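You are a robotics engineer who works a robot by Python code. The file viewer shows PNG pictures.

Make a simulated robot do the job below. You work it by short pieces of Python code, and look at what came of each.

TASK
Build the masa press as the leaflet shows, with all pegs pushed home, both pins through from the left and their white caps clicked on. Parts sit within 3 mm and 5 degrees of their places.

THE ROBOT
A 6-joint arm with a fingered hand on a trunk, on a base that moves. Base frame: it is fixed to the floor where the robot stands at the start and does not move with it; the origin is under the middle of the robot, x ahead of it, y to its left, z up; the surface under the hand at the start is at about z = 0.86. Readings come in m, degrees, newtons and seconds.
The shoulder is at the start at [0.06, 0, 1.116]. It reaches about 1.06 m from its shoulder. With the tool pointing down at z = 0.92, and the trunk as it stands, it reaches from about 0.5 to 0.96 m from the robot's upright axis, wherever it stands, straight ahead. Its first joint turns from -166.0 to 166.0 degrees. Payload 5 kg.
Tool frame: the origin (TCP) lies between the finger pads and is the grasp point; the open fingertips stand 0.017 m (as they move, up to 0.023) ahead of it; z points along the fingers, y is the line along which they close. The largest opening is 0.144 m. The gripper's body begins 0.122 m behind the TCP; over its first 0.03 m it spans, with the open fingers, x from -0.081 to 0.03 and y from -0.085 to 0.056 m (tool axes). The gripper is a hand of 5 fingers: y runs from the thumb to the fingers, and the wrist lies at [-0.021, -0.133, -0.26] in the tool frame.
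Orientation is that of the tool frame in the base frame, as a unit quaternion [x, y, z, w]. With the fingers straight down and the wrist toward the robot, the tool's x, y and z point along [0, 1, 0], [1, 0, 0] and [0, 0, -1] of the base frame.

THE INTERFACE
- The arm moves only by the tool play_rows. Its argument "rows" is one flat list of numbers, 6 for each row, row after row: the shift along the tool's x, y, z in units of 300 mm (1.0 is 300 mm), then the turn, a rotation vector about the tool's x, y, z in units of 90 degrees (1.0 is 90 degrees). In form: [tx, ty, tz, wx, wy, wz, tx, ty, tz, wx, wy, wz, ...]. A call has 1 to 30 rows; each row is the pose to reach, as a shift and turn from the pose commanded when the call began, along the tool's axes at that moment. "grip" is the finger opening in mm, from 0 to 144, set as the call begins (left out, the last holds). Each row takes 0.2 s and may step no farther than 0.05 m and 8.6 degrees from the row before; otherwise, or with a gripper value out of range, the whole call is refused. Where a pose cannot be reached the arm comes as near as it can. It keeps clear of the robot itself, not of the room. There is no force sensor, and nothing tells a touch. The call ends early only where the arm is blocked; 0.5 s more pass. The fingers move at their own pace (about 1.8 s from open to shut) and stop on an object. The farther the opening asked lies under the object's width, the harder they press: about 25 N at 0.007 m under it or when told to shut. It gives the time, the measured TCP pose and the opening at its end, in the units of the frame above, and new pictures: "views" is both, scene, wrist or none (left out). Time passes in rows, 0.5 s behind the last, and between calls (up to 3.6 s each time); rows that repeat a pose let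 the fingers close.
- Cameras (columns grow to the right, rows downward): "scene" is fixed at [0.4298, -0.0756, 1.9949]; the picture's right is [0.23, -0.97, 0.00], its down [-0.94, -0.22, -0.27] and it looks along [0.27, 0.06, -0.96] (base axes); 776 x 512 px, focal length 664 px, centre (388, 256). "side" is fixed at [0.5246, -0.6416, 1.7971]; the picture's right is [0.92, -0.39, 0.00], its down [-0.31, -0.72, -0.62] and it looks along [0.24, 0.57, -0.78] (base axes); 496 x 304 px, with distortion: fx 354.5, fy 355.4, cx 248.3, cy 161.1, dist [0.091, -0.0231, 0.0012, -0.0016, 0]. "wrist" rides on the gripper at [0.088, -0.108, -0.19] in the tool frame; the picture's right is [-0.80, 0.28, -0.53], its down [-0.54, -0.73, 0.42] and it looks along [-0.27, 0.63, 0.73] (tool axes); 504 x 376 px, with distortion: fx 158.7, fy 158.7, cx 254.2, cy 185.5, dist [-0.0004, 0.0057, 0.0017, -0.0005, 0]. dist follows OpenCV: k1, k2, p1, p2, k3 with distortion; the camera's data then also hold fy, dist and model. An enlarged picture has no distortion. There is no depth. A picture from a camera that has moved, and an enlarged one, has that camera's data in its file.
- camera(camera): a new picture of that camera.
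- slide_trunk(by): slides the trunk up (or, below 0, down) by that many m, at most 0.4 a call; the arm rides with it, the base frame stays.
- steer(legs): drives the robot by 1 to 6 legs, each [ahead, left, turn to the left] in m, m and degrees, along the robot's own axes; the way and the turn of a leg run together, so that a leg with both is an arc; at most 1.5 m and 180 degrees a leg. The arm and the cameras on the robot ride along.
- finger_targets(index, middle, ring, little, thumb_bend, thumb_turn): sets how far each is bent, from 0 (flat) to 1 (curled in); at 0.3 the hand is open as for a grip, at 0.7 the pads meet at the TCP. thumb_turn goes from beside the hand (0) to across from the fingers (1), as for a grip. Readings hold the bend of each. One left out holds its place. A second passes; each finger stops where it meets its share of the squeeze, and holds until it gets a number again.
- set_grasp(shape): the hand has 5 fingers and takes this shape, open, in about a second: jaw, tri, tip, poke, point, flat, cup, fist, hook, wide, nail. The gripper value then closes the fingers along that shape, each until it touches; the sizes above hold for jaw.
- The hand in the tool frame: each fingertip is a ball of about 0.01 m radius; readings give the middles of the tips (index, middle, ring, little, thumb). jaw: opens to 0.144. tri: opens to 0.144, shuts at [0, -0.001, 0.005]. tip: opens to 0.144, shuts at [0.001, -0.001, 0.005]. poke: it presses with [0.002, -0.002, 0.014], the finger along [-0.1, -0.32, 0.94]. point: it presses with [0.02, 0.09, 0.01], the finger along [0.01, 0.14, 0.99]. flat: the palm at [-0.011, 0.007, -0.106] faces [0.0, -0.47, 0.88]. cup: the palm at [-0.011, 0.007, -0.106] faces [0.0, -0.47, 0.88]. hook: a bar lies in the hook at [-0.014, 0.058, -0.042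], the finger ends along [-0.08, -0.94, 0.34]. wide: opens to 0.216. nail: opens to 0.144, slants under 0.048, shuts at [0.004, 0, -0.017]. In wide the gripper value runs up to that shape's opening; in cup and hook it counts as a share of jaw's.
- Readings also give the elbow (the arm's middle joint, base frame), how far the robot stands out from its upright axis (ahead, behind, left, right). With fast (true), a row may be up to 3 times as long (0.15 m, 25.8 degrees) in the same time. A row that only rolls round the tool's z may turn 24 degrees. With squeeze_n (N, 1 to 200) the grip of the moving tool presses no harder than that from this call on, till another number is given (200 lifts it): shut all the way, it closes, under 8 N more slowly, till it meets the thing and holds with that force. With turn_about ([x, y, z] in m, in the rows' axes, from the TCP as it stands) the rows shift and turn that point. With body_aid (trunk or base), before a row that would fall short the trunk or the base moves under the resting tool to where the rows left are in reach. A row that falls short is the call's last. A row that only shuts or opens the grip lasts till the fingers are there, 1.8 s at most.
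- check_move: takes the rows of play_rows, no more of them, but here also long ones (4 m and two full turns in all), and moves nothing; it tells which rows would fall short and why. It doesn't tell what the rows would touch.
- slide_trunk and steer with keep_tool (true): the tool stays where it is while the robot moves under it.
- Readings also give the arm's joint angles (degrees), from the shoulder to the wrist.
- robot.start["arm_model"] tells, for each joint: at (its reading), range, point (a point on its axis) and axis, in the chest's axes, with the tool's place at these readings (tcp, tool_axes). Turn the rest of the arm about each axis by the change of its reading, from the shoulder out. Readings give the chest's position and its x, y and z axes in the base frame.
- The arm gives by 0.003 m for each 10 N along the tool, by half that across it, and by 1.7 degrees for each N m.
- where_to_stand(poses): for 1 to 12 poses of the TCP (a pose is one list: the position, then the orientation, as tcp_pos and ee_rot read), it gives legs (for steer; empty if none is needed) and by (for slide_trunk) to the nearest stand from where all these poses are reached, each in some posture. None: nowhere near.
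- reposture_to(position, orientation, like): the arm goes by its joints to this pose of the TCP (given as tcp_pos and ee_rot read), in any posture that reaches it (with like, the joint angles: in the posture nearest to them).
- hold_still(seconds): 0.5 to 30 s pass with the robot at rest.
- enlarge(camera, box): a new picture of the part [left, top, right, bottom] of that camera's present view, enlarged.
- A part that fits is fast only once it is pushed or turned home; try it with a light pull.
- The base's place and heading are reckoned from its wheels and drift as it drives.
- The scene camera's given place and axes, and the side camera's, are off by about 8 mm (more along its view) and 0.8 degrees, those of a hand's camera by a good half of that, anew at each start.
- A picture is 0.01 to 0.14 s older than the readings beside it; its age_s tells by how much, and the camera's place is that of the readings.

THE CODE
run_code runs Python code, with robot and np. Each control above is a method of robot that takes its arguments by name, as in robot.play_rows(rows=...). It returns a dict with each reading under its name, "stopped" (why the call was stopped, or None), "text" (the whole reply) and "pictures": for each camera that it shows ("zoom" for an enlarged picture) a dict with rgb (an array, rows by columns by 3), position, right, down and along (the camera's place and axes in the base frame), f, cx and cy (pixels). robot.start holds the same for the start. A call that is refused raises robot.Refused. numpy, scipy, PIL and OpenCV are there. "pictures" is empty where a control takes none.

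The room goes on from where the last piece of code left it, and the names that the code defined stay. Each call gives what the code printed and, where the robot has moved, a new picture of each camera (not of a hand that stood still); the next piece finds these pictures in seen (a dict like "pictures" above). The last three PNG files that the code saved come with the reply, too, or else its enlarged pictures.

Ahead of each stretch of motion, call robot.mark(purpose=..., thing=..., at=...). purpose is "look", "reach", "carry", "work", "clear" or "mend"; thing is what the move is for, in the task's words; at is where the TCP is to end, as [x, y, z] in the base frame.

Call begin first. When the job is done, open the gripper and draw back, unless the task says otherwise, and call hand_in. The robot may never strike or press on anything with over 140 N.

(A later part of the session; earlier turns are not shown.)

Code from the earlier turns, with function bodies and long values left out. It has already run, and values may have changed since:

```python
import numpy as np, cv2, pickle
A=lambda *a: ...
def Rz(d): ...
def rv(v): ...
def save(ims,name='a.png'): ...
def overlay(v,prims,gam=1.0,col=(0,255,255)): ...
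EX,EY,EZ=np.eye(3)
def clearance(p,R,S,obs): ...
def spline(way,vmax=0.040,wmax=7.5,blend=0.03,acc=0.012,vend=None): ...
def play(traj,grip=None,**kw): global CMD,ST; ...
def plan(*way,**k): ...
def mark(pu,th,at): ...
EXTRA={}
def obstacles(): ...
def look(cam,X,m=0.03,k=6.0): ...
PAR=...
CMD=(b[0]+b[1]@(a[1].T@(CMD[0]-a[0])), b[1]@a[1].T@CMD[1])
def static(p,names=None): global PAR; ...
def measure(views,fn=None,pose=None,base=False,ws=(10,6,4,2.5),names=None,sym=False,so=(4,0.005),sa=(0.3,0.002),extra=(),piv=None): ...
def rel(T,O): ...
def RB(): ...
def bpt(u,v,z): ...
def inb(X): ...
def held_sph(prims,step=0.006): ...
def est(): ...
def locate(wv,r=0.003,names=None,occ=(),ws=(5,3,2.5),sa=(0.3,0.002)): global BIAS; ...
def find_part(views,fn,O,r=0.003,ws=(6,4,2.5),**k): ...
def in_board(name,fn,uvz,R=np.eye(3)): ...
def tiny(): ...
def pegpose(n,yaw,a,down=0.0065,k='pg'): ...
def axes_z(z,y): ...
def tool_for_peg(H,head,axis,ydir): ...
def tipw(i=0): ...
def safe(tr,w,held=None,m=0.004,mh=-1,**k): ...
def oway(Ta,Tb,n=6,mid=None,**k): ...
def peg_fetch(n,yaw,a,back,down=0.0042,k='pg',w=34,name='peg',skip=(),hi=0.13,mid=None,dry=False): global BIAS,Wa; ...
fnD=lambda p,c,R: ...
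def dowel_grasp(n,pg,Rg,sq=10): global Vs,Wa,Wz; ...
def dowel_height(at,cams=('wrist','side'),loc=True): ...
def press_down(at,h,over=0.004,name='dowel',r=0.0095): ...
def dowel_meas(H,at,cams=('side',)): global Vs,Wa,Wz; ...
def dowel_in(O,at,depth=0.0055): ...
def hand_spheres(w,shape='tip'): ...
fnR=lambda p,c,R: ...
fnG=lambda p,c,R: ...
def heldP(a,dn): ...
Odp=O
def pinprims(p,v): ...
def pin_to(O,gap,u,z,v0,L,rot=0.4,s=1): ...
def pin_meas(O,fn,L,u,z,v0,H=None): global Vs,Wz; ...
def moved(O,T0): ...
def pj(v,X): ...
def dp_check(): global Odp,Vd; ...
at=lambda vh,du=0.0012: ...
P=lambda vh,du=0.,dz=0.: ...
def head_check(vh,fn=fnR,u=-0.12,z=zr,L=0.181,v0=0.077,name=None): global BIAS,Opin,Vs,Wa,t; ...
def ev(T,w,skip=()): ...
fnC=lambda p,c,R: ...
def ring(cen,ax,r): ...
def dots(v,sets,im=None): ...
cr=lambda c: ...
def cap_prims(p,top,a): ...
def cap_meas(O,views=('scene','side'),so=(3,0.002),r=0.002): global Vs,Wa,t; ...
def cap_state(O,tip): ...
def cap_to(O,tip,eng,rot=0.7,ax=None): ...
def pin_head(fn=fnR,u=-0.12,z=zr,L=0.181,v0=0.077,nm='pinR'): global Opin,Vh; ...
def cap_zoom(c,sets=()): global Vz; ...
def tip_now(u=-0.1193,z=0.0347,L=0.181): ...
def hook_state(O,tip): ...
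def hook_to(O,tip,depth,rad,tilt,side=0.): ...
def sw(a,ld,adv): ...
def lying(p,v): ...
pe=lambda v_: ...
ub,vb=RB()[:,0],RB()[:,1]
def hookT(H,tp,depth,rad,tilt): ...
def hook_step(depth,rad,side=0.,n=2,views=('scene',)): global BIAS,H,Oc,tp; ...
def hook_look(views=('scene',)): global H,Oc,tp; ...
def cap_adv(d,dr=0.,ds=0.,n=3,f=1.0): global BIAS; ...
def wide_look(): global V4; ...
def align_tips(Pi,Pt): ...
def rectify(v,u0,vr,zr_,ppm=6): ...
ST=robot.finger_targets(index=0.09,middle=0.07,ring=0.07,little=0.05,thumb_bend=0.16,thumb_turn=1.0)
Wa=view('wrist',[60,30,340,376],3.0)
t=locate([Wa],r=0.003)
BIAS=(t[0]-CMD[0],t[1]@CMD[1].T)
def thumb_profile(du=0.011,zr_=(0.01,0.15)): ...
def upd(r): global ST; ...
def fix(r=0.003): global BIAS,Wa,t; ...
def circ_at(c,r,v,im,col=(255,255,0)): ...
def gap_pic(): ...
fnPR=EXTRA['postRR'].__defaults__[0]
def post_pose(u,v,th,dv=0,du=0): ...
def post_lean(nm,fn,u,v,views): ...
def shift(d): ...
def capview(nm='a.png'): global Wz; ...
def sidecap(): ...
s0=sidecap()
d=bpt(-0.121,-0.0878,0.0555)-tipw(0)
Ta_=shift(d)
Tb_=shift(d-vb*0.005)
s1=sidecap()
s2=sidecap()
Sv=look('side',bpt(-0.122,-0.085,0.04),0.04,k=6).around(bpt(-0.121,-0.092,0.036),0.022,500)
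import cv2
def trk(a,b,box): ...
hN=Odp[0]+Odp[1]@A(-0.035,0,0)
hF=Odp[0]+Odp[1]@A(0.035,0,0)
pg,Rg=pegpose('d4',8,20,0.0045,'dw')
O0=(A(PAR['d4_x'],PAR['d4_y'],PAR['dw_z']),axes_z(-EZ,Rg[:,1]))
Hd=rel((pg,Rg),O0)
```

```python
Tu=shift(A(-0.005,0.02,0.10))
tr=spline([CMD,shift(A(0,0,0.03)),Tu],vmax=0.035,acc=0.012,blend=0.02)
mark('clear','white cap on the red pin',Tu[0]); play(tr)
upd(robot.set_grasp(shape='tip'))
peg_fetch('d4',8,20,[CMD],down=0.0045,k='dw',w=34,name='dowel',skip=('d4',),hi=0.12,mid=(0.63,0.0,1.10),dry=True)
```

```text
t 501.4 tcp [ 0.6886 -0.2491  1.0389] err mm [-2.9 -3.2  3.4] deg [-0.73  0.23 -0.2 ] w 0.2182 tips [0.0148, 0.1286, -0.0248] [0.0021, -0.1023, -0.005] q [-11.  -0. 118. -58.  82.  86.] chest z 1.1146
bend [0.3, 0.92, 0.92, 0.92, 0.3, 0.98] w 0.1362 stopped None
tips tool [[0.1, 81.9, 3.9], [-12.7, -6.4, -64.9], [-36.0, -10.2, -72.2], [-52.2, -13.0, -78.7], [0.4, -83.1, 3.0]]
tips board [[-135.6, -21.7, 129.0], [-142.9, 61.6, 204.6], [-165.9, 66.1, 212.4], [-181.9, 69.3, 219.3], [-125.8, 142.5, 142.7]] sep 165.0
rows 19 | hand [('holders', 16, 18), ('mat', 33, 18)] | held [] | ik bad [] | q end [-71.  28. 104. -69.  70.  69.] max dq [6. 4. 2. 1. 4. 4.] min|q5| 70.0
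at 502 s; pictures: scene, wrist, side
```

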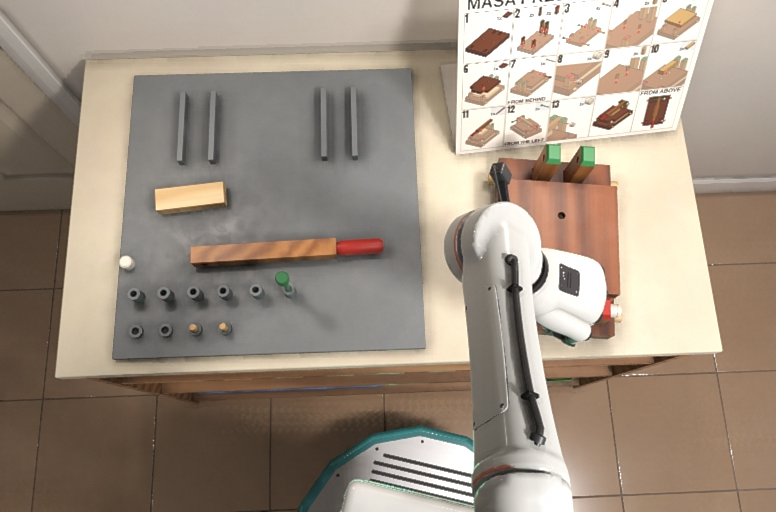

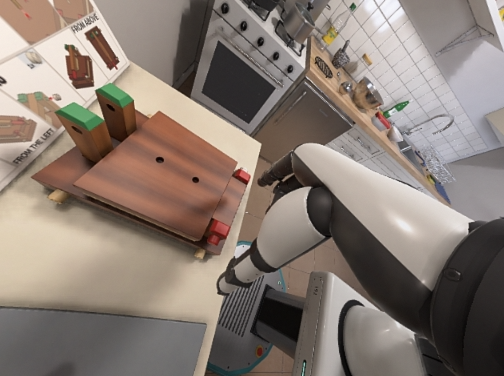

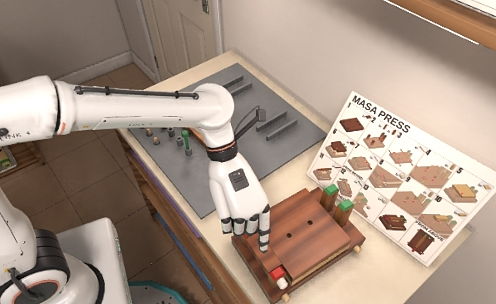

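```python
c=bpt(-0.121,-0.08,0.035); Vs=[look(k,c,0.04,k=6) for k in('scene','side')]
for v in Vs: v.masks=[]
post_lean('postRR',fnPR,-0.12,-0.065,Vs)
nm2=[k for k in ['base']+list(EXTRA) if k not in('capR',)]
Oc=(bpt(-0.121,-0.0985,0.0342),RB()@axes_z(EY,EZ))
Oc=find_part(Vs,fnC,Oc,r=0.0015,ws=(3,2.5),so=(0.5,0.001),names=nm2,piv=Oc[0]); print('cap',inb(Oc[0])*1000)
in_board('capR',fnC,inb(Oc[0]),RB().T@Oc[1])
fix(); Wh=look('wrist',bpt(-0.12,0.08,0.035),0.035,k=6); locate([Wa,Wh],r=0.001)
Oh=(bpt(-0.121,0.091,0.0345),axes_z(-vb,EZ)); Oh=measure([Wa,Wh],lambda p,c,R:fnR(p,c,R)[:2],Oh,ws=(3,2.5),so=(0.2,0.001),names=[k for k in ['base']+list(EXTRA) if k!='pinR'],piv=Oh[0]); print('head',inb(Oh[0])*1000)
Opin=Oh; in_board('pinR',fnR,inb(Oh[0]),RB().T@Oh[1])
save([overlay(v.around(c,0.032,560),static(PAR),0.8) for v in Vs]+[overlay(Wh.around(bpt(-0.12,0.08,0.035),0.03,560),static(PAR),0.8)],'a.png')
```

```text
postRR [[51.3587, -0.75, -0.0003], [49.6677, -1.0, -0.0], [47.5991, -0.5, -0.0]]
fit [('scene', 123, 0.67), ('side', 281, 0.79)]
part d: deg [ 0.09  0.01 -0.02] mm [ 0.1  0.3 -0.3] sd [0.41 0.5  0.37] [0.1  0.07 0.22]
cap [-120.405   -97.2993   34.1799]
fit [('wrist', 618, 0.44)]
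v860 adj deg [ 0.07  0.13 -0.09] mm [-0.7  0.2  0.4] | tool-cmd mm [-3.5 -2.5  3.9] deg [-0.82  0.37 -0.03]
tips board [[-136.4, -21.3, 129.3], [-143.4, 61.8, 205.0], [-166.4, 66.3, 212.9], [-182.3, 69.5, 219.8], [-126.3, 142.8, 143.3]] bias [-3.5 -2.5  3.9]
fit [('wrist', 618, 0.49), ('wrist', 179, 0.92)]
v860 adj deg [ 0.01  0.09 -0.09] mm [-0.4  0.1 -0.2] | tool-cmd mm [-3.2 -2.6  3.3] deg [-0.88  0.33 -0.02]
fit [('wrist', 581, 0.5), ('wrist', 183, 0.98)]
v860 adj deg [-0.06 -0.03 -0.02] mm [-0.7 -0.  -0.5] | tool-cmd mm [-3.5 -2.7  3. ] deg [-0.94  0.2   0.04]
part d: deg [0.01 0.   0.01] mm [-0.  -0.2  0.1] sd [0.2 0.2 0.2] [0.24 0.25 0.88]
head [-121.0551   90.7829   34.6386]
at 508 s; pictures: a.png
```

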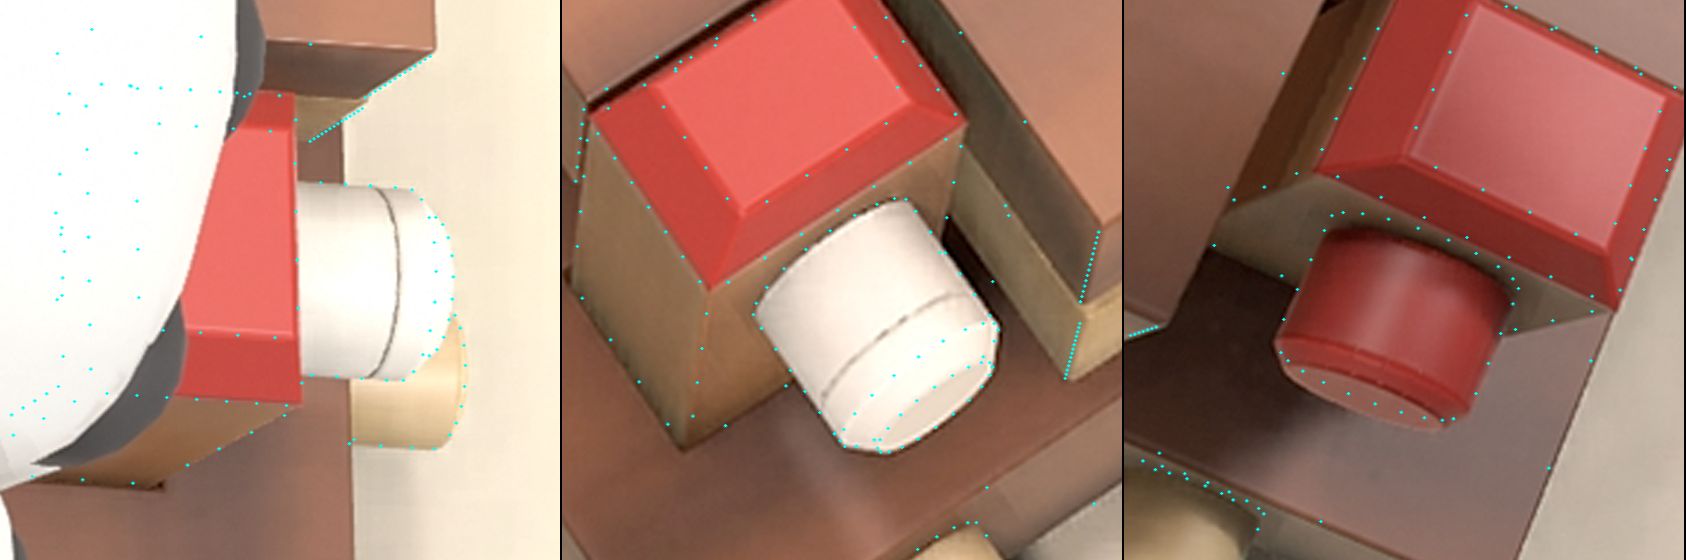

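```python
pg,Rg=peg_fetch('d4',8,20,[CMD],down=0.0045,k='dw',w=34,name='dowel',skip=('d4',),hi=0.12,mid=(0.63,0.0,1.10))
BIAS=(t[0]-CMD[0],t[1]@CMD[1].T) if False else BIAS
fix(0.005)
c=A(PAR['d4_x'],PAR['d4_y'],PAR['dw_z']); save([overlay(look(k,c,0.04,k=6).around(c,0.035,450),static(PAR),0.8) for k in('wrist','side','scene')],'a.png')
print('tips - dowel top',[np.round((tipw(i)-c)*1000,1) for i in(0,4)])
```

```text
rows 19 | hand [('holders', 16, 18), ('mat', 33, 18)] | held [] | ik bad [] | q end [-71.  28. 104. -69.  70.  69.] max dq [6. 4. 2. 1. 4. 4.] min|q5| 70.0
t 512.4 tcp [0.5551 0.2306 0.9179] err mm [-2.9 -4.5  0.4] deg [-0.86  0.3   0.05] w 0.0321 tips [0.0006, 0.0268, 0.0057] [-0.0004, -0.0286, 0.0046] q [-71.  27. 104. -69.  70.  68.] chest z 1.1157
fit [('wrist', 593, 0.25)]
v862 adj deg [0.11 0.   0.04] mm [0.6 2.2 0.8] | tool-cmd mm [-2.3 -2.3  1.1] deg [-0.75  0.3   0.09]
fit [('wrist', 745, 0.27)]
v863 adj deg [ 0.04 -0.    0.06] mm [ 0.2 -0.1 -0.2] | tool-cmd mm [-2.2 -2.4  0.9] deg [-0.71  0.3   0.15]
tips board [[-158.1, 554.0, 13.0], [-189.1, 568.5, 85.2], [-195.0, 551.4, 103.4], [-196.2, 539.4, 118.9], [-213.5, 554.5, 14.7]] bias [-2.2 -2.4  0.9]
tips - dowel top [array([25. ,  1.7, 17.4]), array([-29.8,  -6.7,  19.1])]
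at 512 s; pictures: scene, wrist, side, a.png
```

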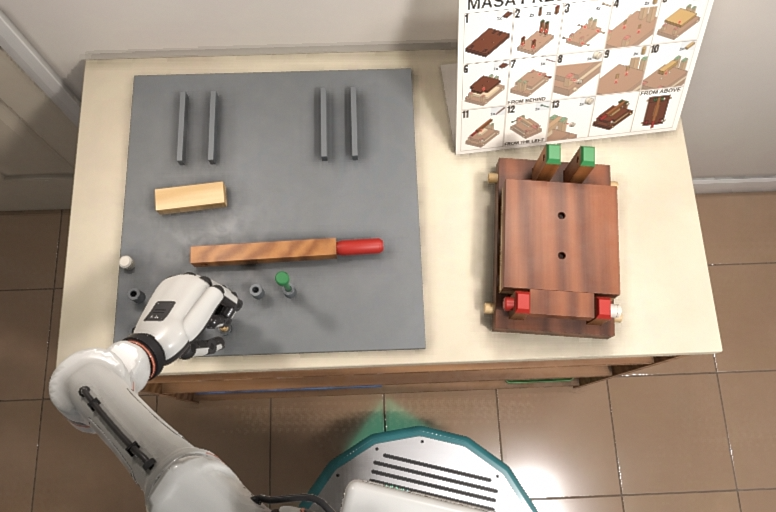

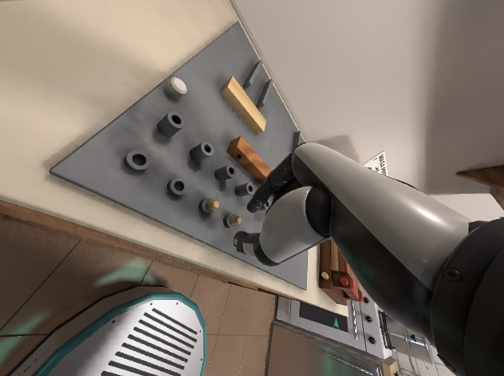

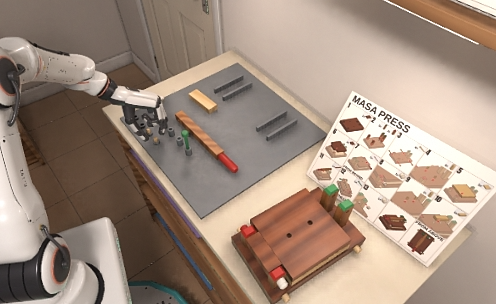

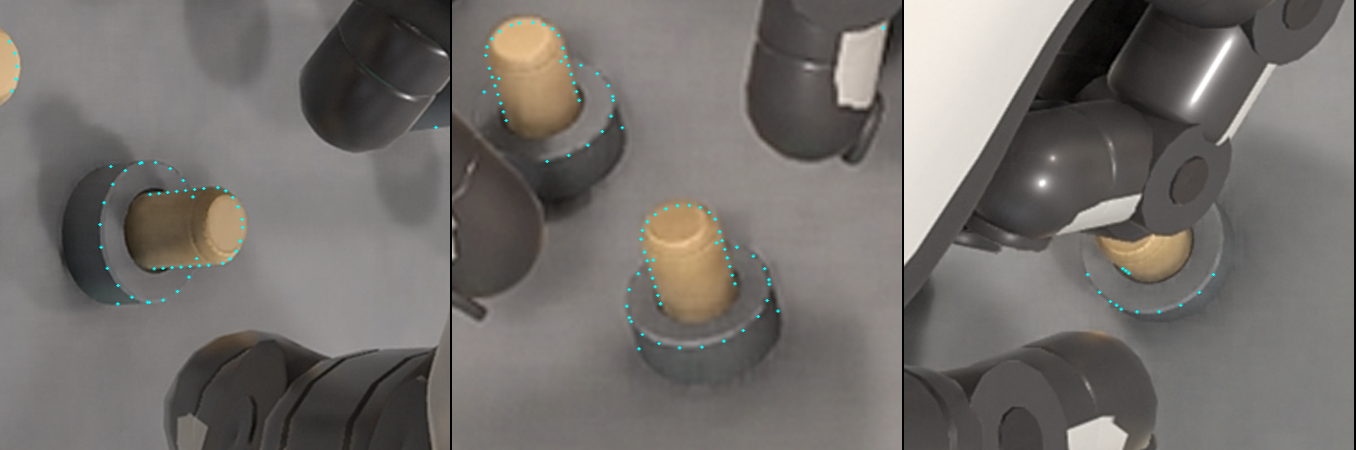

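```python
O,H=dowel_grasp('d4',pg,Rg)
```

```text
t 513.4 tcp [0.5573 0.234  0.8944] err mm [-2.8 -3.6 -0.2] deg [-0.86  0.3   0.05] w 0.0321 tips [0.0006, 0.0268, 0.0057] [-0.0004, -0.0286, 0.0046] q [-71.  30. 104. -70.  68.  71.] chest z 1.1158
t 514.9 tcp [0.5573 0.2339 0.8948] err mm [-2.8 -3.7  0.2] deg [-0.67  0.14 -0.01] w 0.0067 tips [0.0022, 0.0133, 0.0057] [0.0002, -0.0152, 0.004] q [-71.  30. 104. -70.  68.  71.] chest z 1.1158
fit [('wrist', 522, 0.3), ('wrist', 66, 0.54)]
v867 adj deg [-0.01 -0.04 -0.06] mm [ 0.5  0.3 -0. ] | tool-cmd mm [-1.6 -2.1  0.9] deg [-0.72  0.26  0.09]
fit [('wrist', 529, 0.3), ('wrist', 74, 0.5), ('scene', 67, 0.24), ('side', 271, 0.26)]
v867 adj deg [-0.01 -0.04 -0.06] mm [ 0.5  0.3 -0. ] | tool-cmd mm [-1.6 -2.1  0.9] deg [-0.72  0.26  0.09]
part d: deg [0.18 0.38 0.  ] mm [ 0.7 -0.2  1.5] sd [1.32 1.33 1.5 ] [0.37 0.3  0.25]
axis [0.3568 0.     0.9342] tips below the top mm [7.5, 5.2] off axis [2.3, 1.0]
at 515 s; pictures: scene, wrist, side, a.png
```

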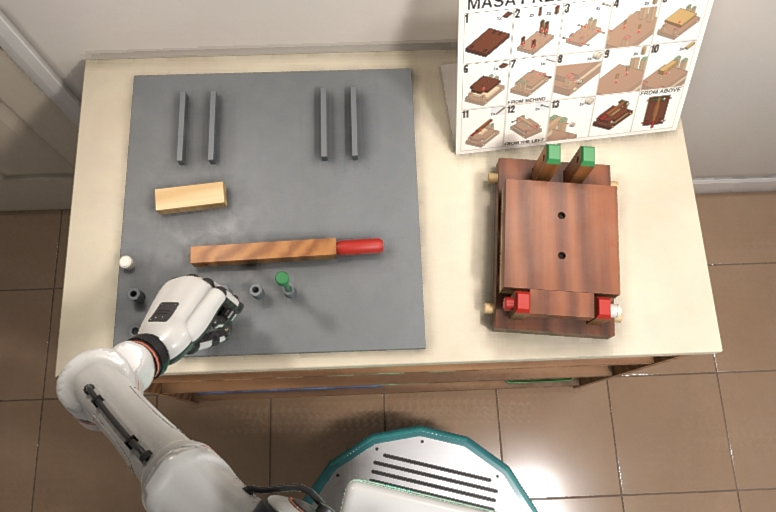

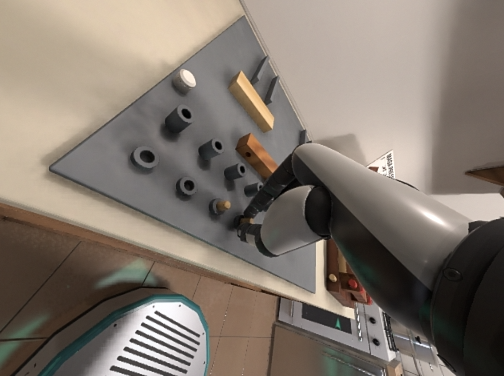

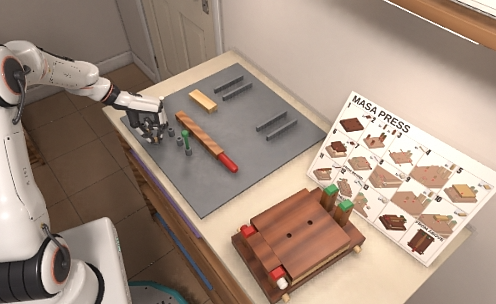

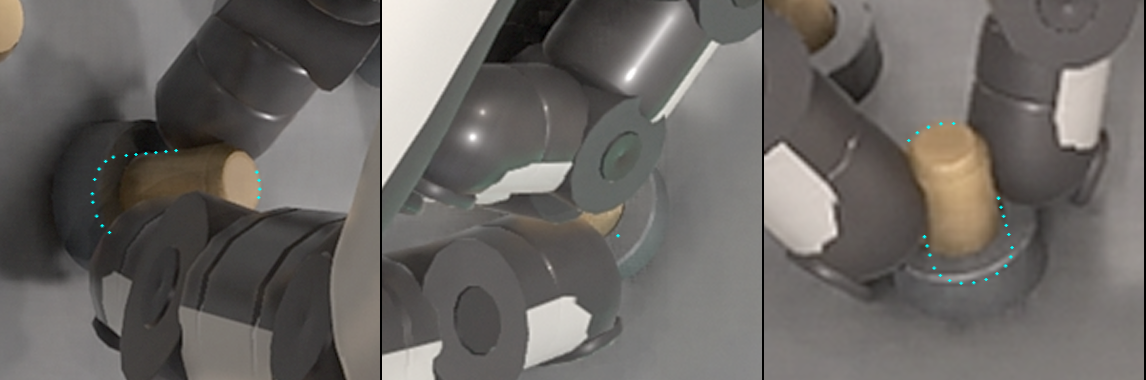

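```python
def carry_to(T,mid,up=(0,0,0.11),hi=0.09,first=0.03,vmax=0.048):
    way=[(CMD[0]+[0,0,first],CMD[1])]+oway((CMD[0]+A(up),CMD[1]),(T[0]+[0,0,hi],T[1]),mid=mid)+[T]
    return plan(*way,vmax=vmax,wmax=8.2,blend=0.025)
T=tool_for_peg(H,hF+[0,0,PAR['dw_L']+0.006],-EZ,Rz(-55)@EX)
Bp=(A(-0.002,-0.003,0.003),rv(np.radians(A(-0.8,0.3,0))))
Tc=(T[0]-Bp[0],Bp[1].T@T[1])
tr=carry_to(Tc,mid=(0.68,-0.02,1.09),hi=0.08)
held=held_sph(fnD(PAR,*H)); r=safe(tr,0.012,held=None,m=0.002)
mark('carry','dowel',Tc[0]); play(tr); BIAS=Bp
O,H=dowel_meas(H,hF,cams=('side','scene'))
```

```text
rows 21 | hand [('holders', 6, 0), ('postGR', 12, 20), ('dpB', 13, 20), ('mat', 13, 0)] | held [] | ik bad [] | q end [ -8.  33.  85. -68.  80.  54.] max dq [6. 5. 6. 1. 4. 5.] min|q5| 68.0
t 519.6 tcp [ 0.8631 -0.2792  0.9775] err mm [-1.9 -2.8  2.2] deg [-0.72  0.32  0.08] w 0.0067 tips [0.001, 0.0126, 0.0062] [0.0003, -0.0128, 0.0042] q [ -8.  33.  86. -69.  81.  54.] chest z 1.1159
fit [('wrist', 381, 0.47), ('wrist', 18, 0.54)]
v871 adj deg [-0.17  0.06  0.11] mm [-0.4 -0.2 -0.8] | tool-cmd mm [-2.4 -3.2  2.2] deg [-0.97  0.36  0.11]
fit [('wrist', 398, 0.47), ('wrist', 40, 0.37), ('side', 127, 0.44), ('scene', 40, 0.54)]
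v871 adj deg [-0.15  0.1   0.1 ] mm [-0.4 -0.2 -0.8] | tool-cmd mm [-2.4 -3.2  2.2] deg [-0.95  0.4   0.1 ]
part d: deg [-0.17  1.96  0.22] mm [ 0.3 -0.  -0.4] sd [0.61 0.64 2.98] [0.14 0.12 0.13]
foot - hole mm (board axes) [-0.4  0.7  4.9] tilt deg [-1.1  5.9]
at 520 s; pictures: scene, wrist, side, a.png
```

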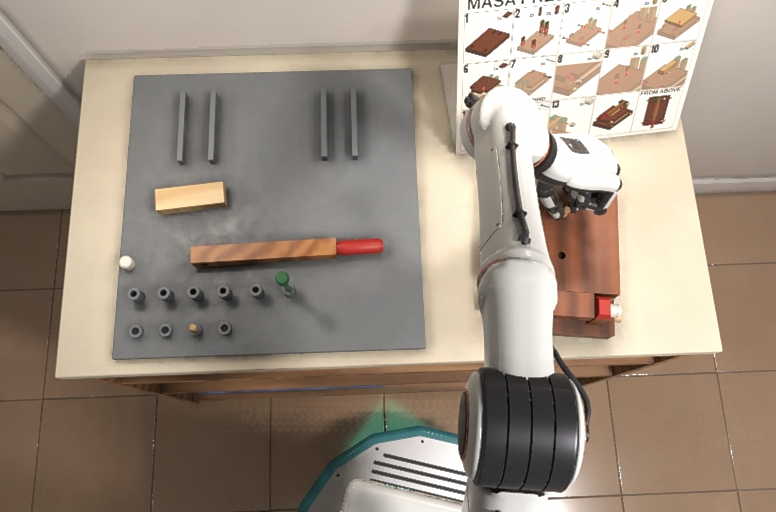

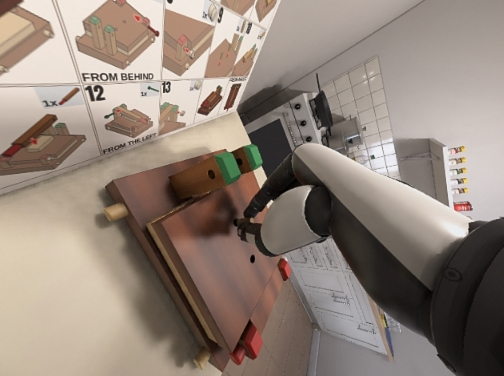

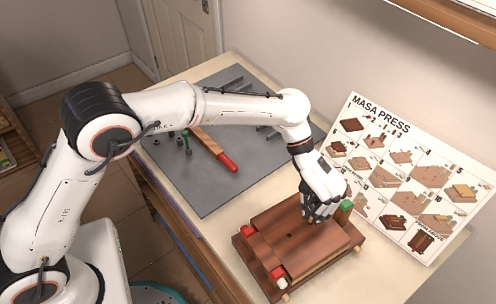

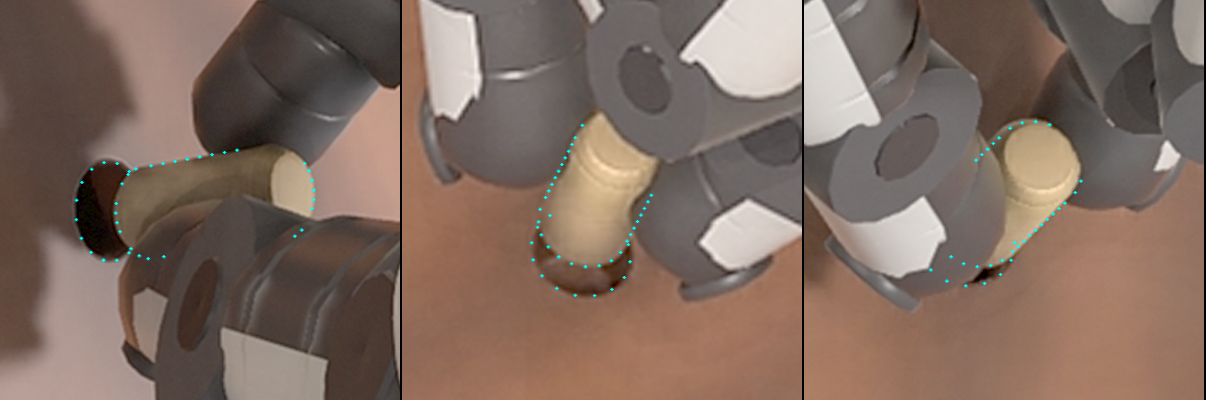

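```python
dowel_in(O,hF); fix(); O,H2=dowel_meas(H,hF,cams=('side','scene'))
```

```text
t 520.7 tcp [ 0.8632 -0.2779  0.9677] err mm [-1.5 -3.1  3.1] deg [-0.44  0.34 -0.02] w 0.0067 tips [0.001, 0.0126, 0.0062] [0.0003, -0.0128, 0.0042] q [-11.  34.  88. -75.  82.  60.] chest z 1.1159
fit [('wrist', 374, 0.52)]
v875 adj deg [ 0.32 -0.09 -0.12] mm [ 1.  -0.1  2.5] | tool-cmd mm [-1.4 -3.3  4.8] deg [-0.65  0.27 -0.01]
tips board [[41.1, -10.0, 64.8], [49.8, 21.7, 150.1], [32.0, 18.1, 168.7], [19.2, 15.3, 179.5], [30.0, 13.0, 64.3]] bias [-1.4 -3.3  4.8]
fit [('wrist', 362, 0.55), ('wrist', 13, 0.62)]
v876 adj deg [-0.    0.01 -0.01] mm [-0.   0.1  0.1] | tool-cmd mm [-1.4 -3.2  4.9] deg [-0.65  0.28 -0.02]
fit [('wrist', 371, 0.54), ('wrist', 28, 0.53), ('side', 133, 0.36), ('scene', 55, 0.34)]
v876 adj deg [-0.    0.01 -0.01] mm [-0.   0.1  0.1] | tool-cmd mm [-1.4 -3.2  4.9] deg [-0.65  0.29 -0.02]
part d: deg [ 0.85 -3.44  0.07] mm [-0.9  0.  -0.4] sd [0.7  0.8  2.99] [0.17 0.13 0.16]
foot - hole mm (board axes) [ 0.4 -0.5 -2.6] tilt deg [-2.7 -1.4]
at 521 s; pictures: scene, wrist, side, a.png
```

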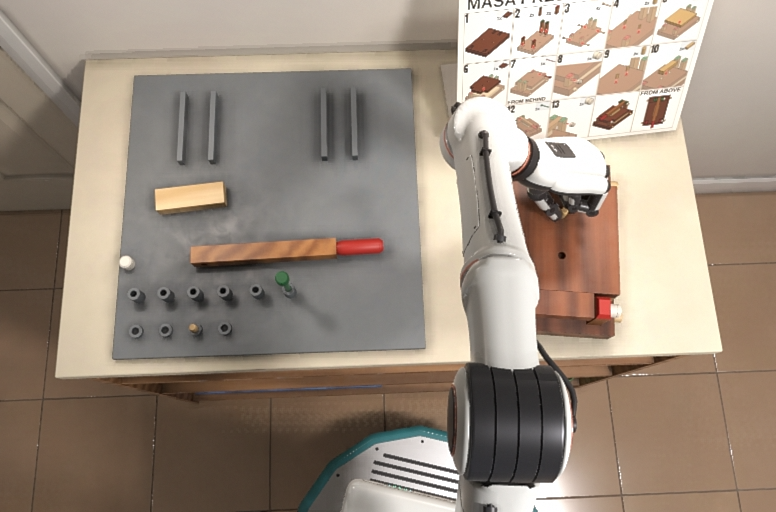

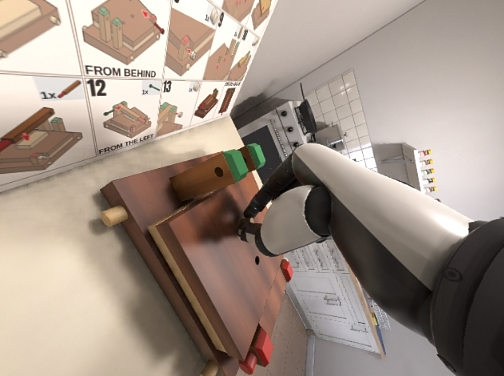

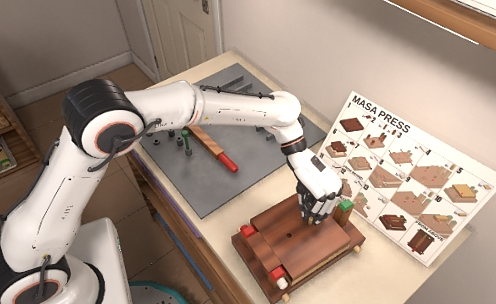

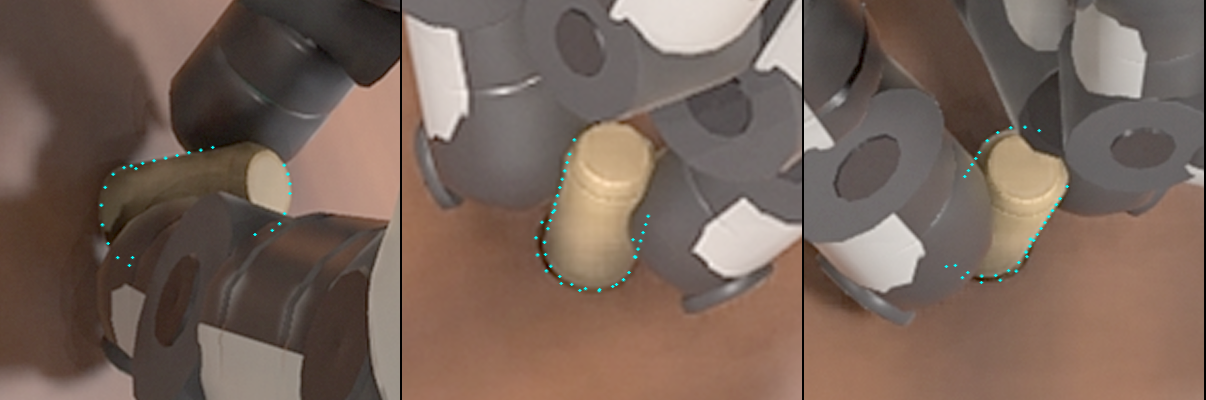

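```python
play([shift(A(0,0,-0.0015)),shift(A(0,0,-0.003))]); fix(); O,H2=dowel_meas(H2,hF,cams=('side','scene'))
```

```text
t 521.3 tcp [ 0.8635 -0.2774  0.9672] err mm [-1.2 -2.6  5.6] deg [-0.41  0.23 -0.01] w 0.0066 tips [0.001, 0.0126, 0.0062] [-0.0014, -0.0145, 0.0042] q [-11.  34.  88. -75.  82.  61.] chest z 1.116
fit [('wrist', 370, 0.52)]
v880 adj deg [ 0.07 -0.03  0.08] mm [0.3 0.7 1.3] | tool-cmd mm [-1.2 -2.5  6.2] deg [-0.58  0.26  0.06]
tips board [[41.4, -9.3, 63.2], [50.1, 22.3, 148.6], [32.3, 18.7, 167.2], [19.5, 15.9, 178.0], [28.2, 14.6, 63.3]] bias [-1.2 -2.5  6.2]
fit [('wrist', 357, 0.56), ('wrist', 13, 0.78)]
v881 adj deg [-0.03 -0.01 -0.01] mm [-0.   0.1  0.1] | tool-cmd mm [-1.2 -2.4  6.4] deg [-0.61  0.25  0.05]
fit [('wrist', 365, 0.56), ('wrist', 31, 0.43), ('side', 123, 0.39), ('scene', 52, 0.32)]
v881 adj deg [-0.01  0.   -0.01] mm [-0.   0.   0.1] | tool-cmd mm [-1.2 -2.5  6.4] deg [-0.59  0.26  0.05]
part d: deg [-2.6 -0.1  0.1] mm [0.2 0.3 0. ] sd [0.7 0.8 3. ] [0.17 0.12 0.16]
foot - hole mm (board axes) [ 0.5 -0.1 -4. ] tilt deg [-2.5 -1. ]
at 521 s; pictures: scene, wrist, side, a.png
```

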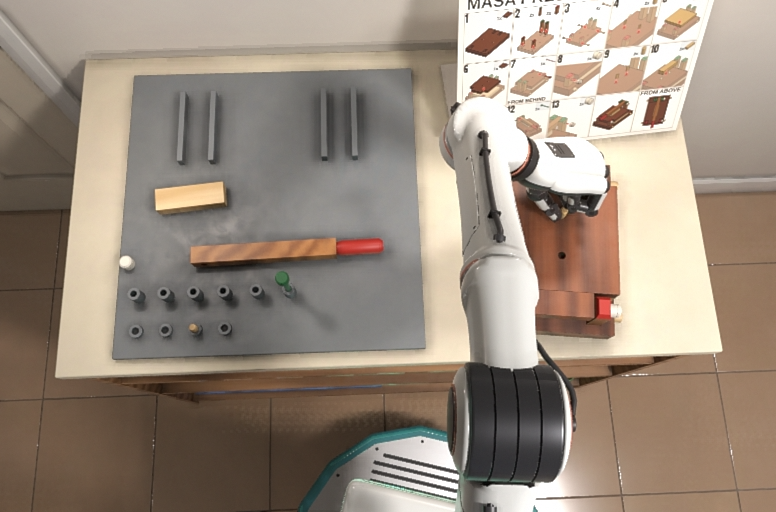

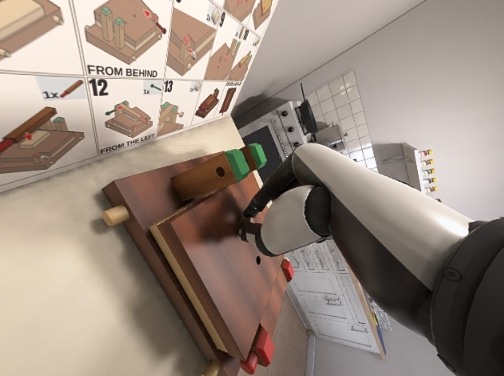

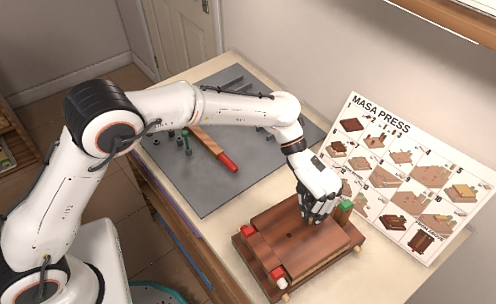

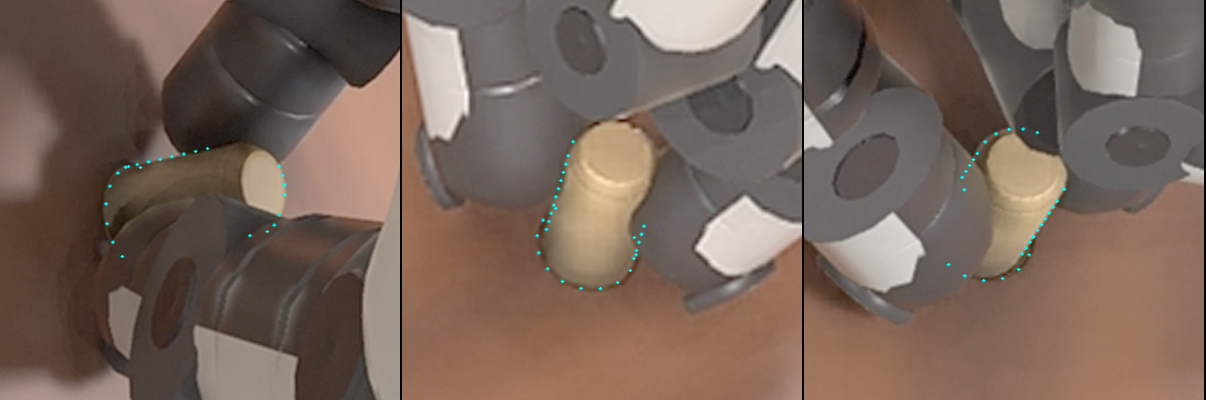

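```python
tt=est(); c=clearance(tt[0],tt[1],hand_spheres(0.012,'tip'),obstacles()); print({k:round(v*1000) for k,v in c.items() if v<0.04})
mark('clear','dowel',CMD[0]+[0,0,0.02])
play([shift(A(0,0,0.001)),shift(A(0,0,0.002))],grip=24); fix(); h=dowel_height(hF,cams=('wrist','side','scene'))
```

```text
{'postGL': 29, 'postGR': 13, 'lpB': 31, 'dpB': 5}
t 523.0 tcp [ 0.8637 -0.2798  0.9693] err mm [-1.  -5.   5.7] deg [-0.33  0.37 -0.04] w 0.0273 tips [0.0003, 0.0227, 0.0058] [-0.0008, -0.0267, 0.0042] q [-11.  34.  88. -75.  82.  60.] chest z 1.1159
fit [('wrist', 371, 0.5)]
v885 adj deg [0.09 0.03 0.  ] mm [ 0.1 -1.2 -0.7] | tool-cmd mm [-1.1 -3.7  5.7] deg [-0.52  0.28  0.05]
tips board [[45.2, -19.6, 66.3], [44.3, 19.0, 136.2], [27.0, 17.2, 154.7], [15.0, 13.7, 170.0], [23.3, 24.6, 63.4]] bias [-1.1 -3.7  5.7]
fit [('wrist', 364, 0.56), ('wrist', 17, 0.74)]
v889 adj deg [-0.    0.02  0.01] mm [0.  0.1 0.1] | tool-cmd mm [-1.1 -3.6  5.9] deg [-0.53  0.3   0.06]
[18. 19. 20. 23. 31. 41. 37. 25. 19. 16. 11.  8.  8.  4.  3.  3.  0. -1. -1. -1. -3. -1.  2.]
fit [('wrist', 37, 0.45), ('side', 125, 0.36), ('scene', 60, 0.47)]
v886 adj deg [-0.  0. -0.] mm [-0.  -0.   0.1] | tool-cmd mm [-1.1 -3.7  5.8] deg [-0.52  0.28  0.05]
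part d: deg [-0.29 -0.09 -0.  ] mm [-0.1 -0.1 -0.2] sd [1.18 1.21 2.  ] [0.16 0.15 0.18]
top over the hole mm [-0.1 -0.1 13.2]
at 523 s; pictures: scene, wrist, side, a.png
```

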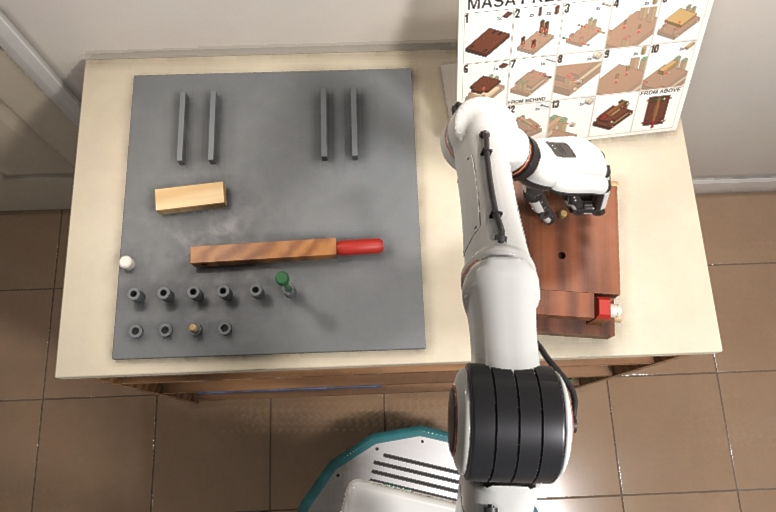

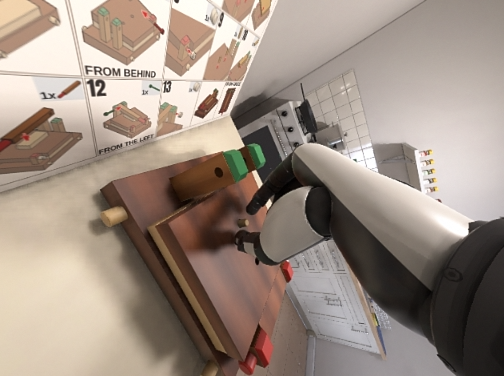

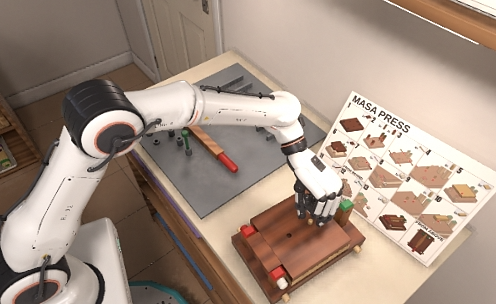

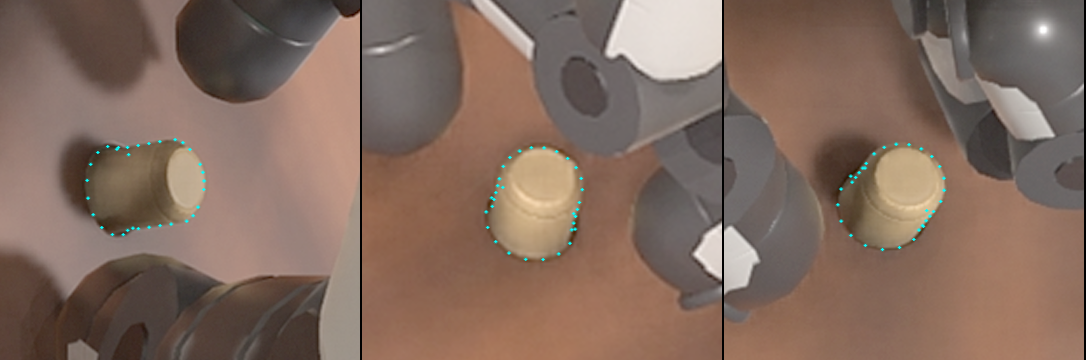

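```python
press_down(hF,0.0132,over=0.003); upd(ST); fix()
save([look(k,hF+[0,0,0.015],0.03,k=6).around(hF+[0,0,0.015],0.03,420).rgb for k in('wrist','side','scene')],'a.png')
```

```text
t 524.9 tcp [ 0.8507 -0.2604  0.9723] err mm [ 0.  -3.   7.5] deg [-0.79 -0.13 -0.02] w 0.0241 tips [-0.0003, 0.0238, 0.006] [0.0005, -0.0239, 0.0041] q [-13.  32.  90. -76.  83.  62.] chest z 1.116
bend [0.61, 0.93, 0.95, 0.96, 0.63, 1.0] w 0.0241 stopped None
tips tool [[-0.3, 23.8, 6.0], [-12.2, -5.1, -66.6], [-35.4, -10.9, -78.1], [-51.8, -12.5, -87.4], [0.5, -23.9, 4.1]]
tips board [[34.2, -1.4, 67.8], [33.4, 38.0, 136.4], [14.7, 37.4, 155.1], [2.9, 35.0, 169.8], [14.6, 42.1, 64.6]] sep 47.7
fit [('wrist', 455, 0.6)]
v890 adj deg [-0.39 -0.33 -0.01] mm [1.  0.3 2.3] | tool-cmd mm [-0.1 -3.3  8.1] deg [-0.92 -0.03  0.05]
tips board [[35.2, -1.3, 70.3], [34.2, 38.6, 138.5], [15.4, 38.2, 157.3], [3.5, 35.9, 171.8], [15.7, 42.2, 66.7]] bias [-0.1 -3.3  8.1]
at 525 s; pictures: scene, wrist, side, a.png
```

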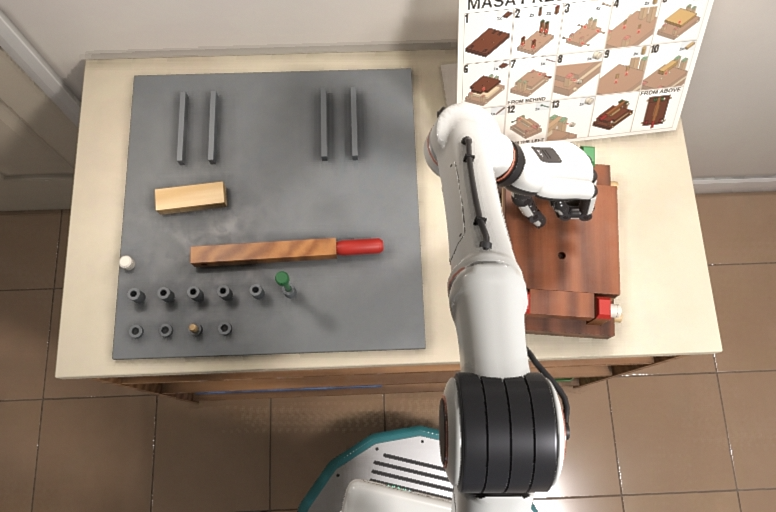

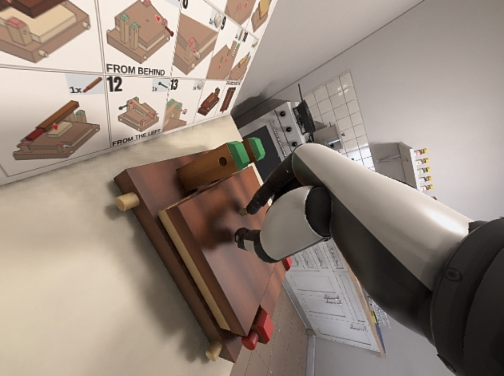

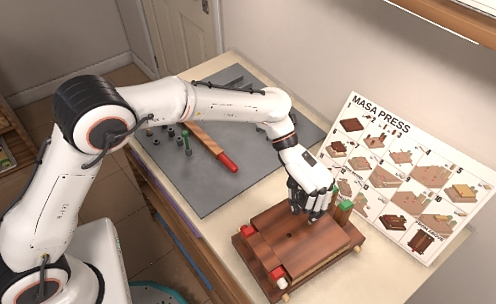

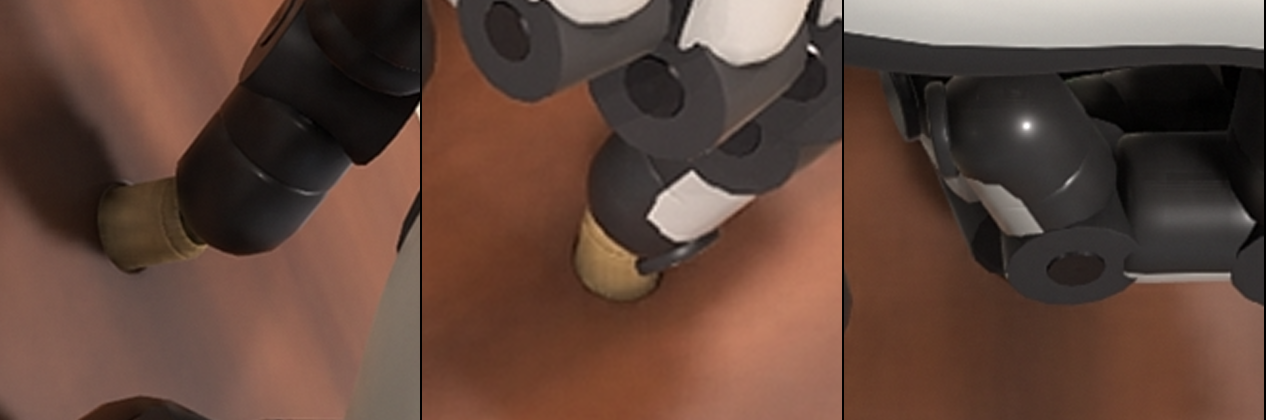

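```python
in_board('dwF',fnD,inb(hF)+[0,0,0.013],axes_z(-EZ,EX))
back=[shift(A(0,0,0.03)),shift(A(-0.03,0.0,0.09))]
pg,Rg=peg_fetch('d3',8,20,back,down=0.0035,k='dw',w=34,name='dowel',skip=('d3','dwF'),hi=0.12,mid=(0.66,0.02,1.10))
fix(0.005)
c=A(PAR['d3_x'],PAR['d3_y'],PAR['dw_z']); print('tips - dowel top',[np.round((tipw(i)-c)*1000,1) for i in(0,4)])
h=dowel_height(hF,cams=('side','scene'),loc=False)
```

```text
rows 21 | hand [('dpB', 5, 0), ('holders', 16, 20), ('postGR', 21, 0), ('postGL', 25, 0)] | held [] | ik bad [] | q end [-74.  33.  95. -69.  74.  66.] max dq [6. 5. 4. 1. 3. 4.] min|q5| 74.0
t 530.2 tcp [0.5423 0.2803 0.9158] err mm [-2.7 -3.2 -2.7] deg [-0.36  0.29 -0.19] w 0.0353 tips [0.0002, 0.0271, 0.005] [-0.0004, -0.028, 0.004] q [-74.  33.  95. -68.  75.  66.] chest z 1.1162
fit [('wrist', 564, 0.29)]
v894 adj deg [-0.13 -0.06 -0.12] mm [0.7 1.5 0.8] | tool-cmd mm [-2.  -1.8 -1.9] deg [-0.49  0.23 -0.31]
fit [('wrist', 684, 0.36)]
v895 adj deg [-0.   -0.01  0.06] mm [ 0.2 -0.2 -0.2] | tool-cmd mm [-1.8 -1.9 -2.2] deg [-0.49  0.21 -0.25]
tips board [[-162.4, 604.0, 11.8], [-193.9, 618.2, 83.3], [-200.1, 600.7, 102.2], [-201.9, 588.6, 116.7], [-217.5, 605.2, 13.2]] bias [-1.8 -1.9 -2.2]
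tips - dowel top [array([25.7,  2. , 16.2]), array([-28.8,  -5.7,  17.6])]
[18. 20. 21. 24. 27. 30. 30. 28. 25. 23. 19. 14. 12.  8.  6.  4.  2.  1.  1.  1. -0. -1. -2.]
fit [('side', 176, 0.37), ('scene', 159, 0.43)]
part d: deg [ 0.  -0.2 -0. ] mm [ 0.3 -0.4 -0.3] sd [1.15 1.43 2.  ] [0.2  0.15 0.31]
top over the hole mm [ 0.3 -0.4 13.1]
at 530 s; pictures: scene, wrist, side, a.png
```

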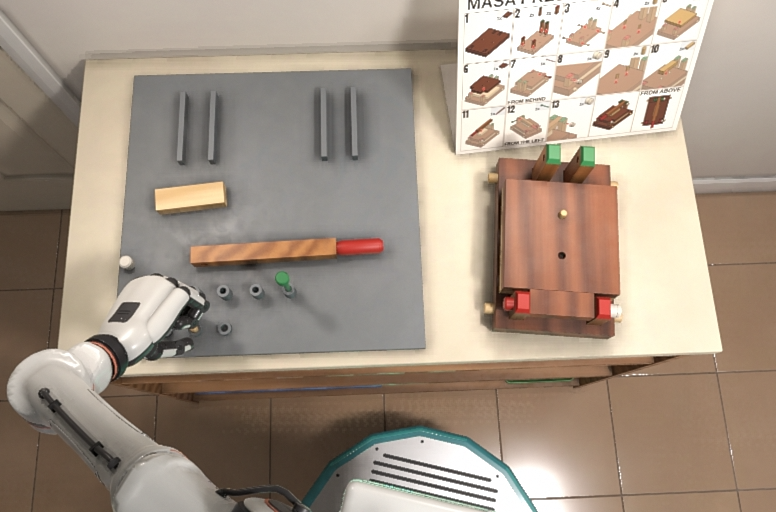

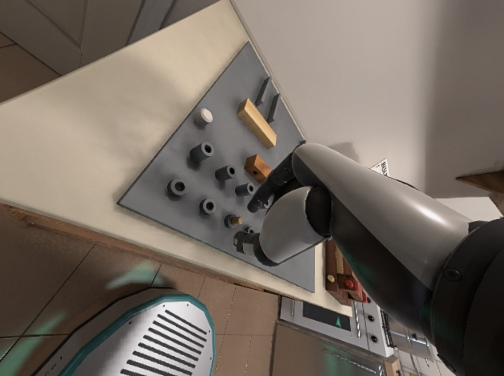

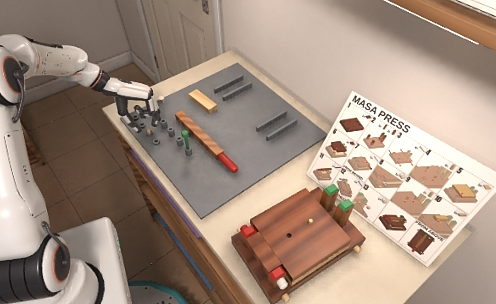

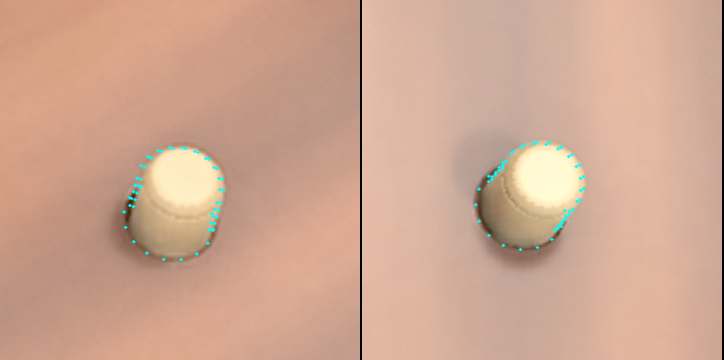

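```python
O,H=dowel_grasp('d3',pg,Rg)
```

```text
t 530.8 tcp [0.5452 0.2815 0.8962] err mm [-1.6 -4.  -2.5] deg [-0.68  0.24 -0.35] w 0.0353 tips [0.0002, 0.0271, 0.005] [-0.0004, -0.028, 0.004] q [-74.  35.  95. -69.  73.  68.] chest z 1.1161
t 532.9 tcp [0.5446 0.2806 0.896 ] err mm [-2.2 -4.9 -2.7] deg [-0.5   0.26 -0.28] w 0.0109 tips [0.0019, 0.014, 0.0053] [-0.0002, -0.0146, 0.004] q [-74.  35.  95. -69.  73.  68.] chest z 1.1161
fit [('wrist', 491, 0.26), ('wrist', 49, 0.53)]
v898 adj deg [-0.08  0.04 -0.06] mm [ 0.1 -0.   1.1] | tool-cmd mm [-1.7 -1.9 -1.1] deg [-0.58  0.26 -0.32]
fit [('wrist', 501, 0.26), ('wrist', 57, 0.5), ('scene', 86, 0.36), ('side', 360, 0.24)]
v898 adj deg [-0.08  0.04 -0.06] mm [ 0.1 -0.   1.1] | tool-cmd mm [-1.7 -1.9 -1.1] deg [-0.57  0.26 -0.32]
part d: deg [-0.63  0.79  0.  ] mm [1.1 0.6 1.8] sd [1.27 1.29 1.5 ] [0.32 0.28 0.23]
axis [ 0.3422 -0.0094  0.9396] tips below the top mm [5.0, 3.3] off axis [1.2, -0.2]
at 533 s; pictures: scene, wrist, side, a.png
```

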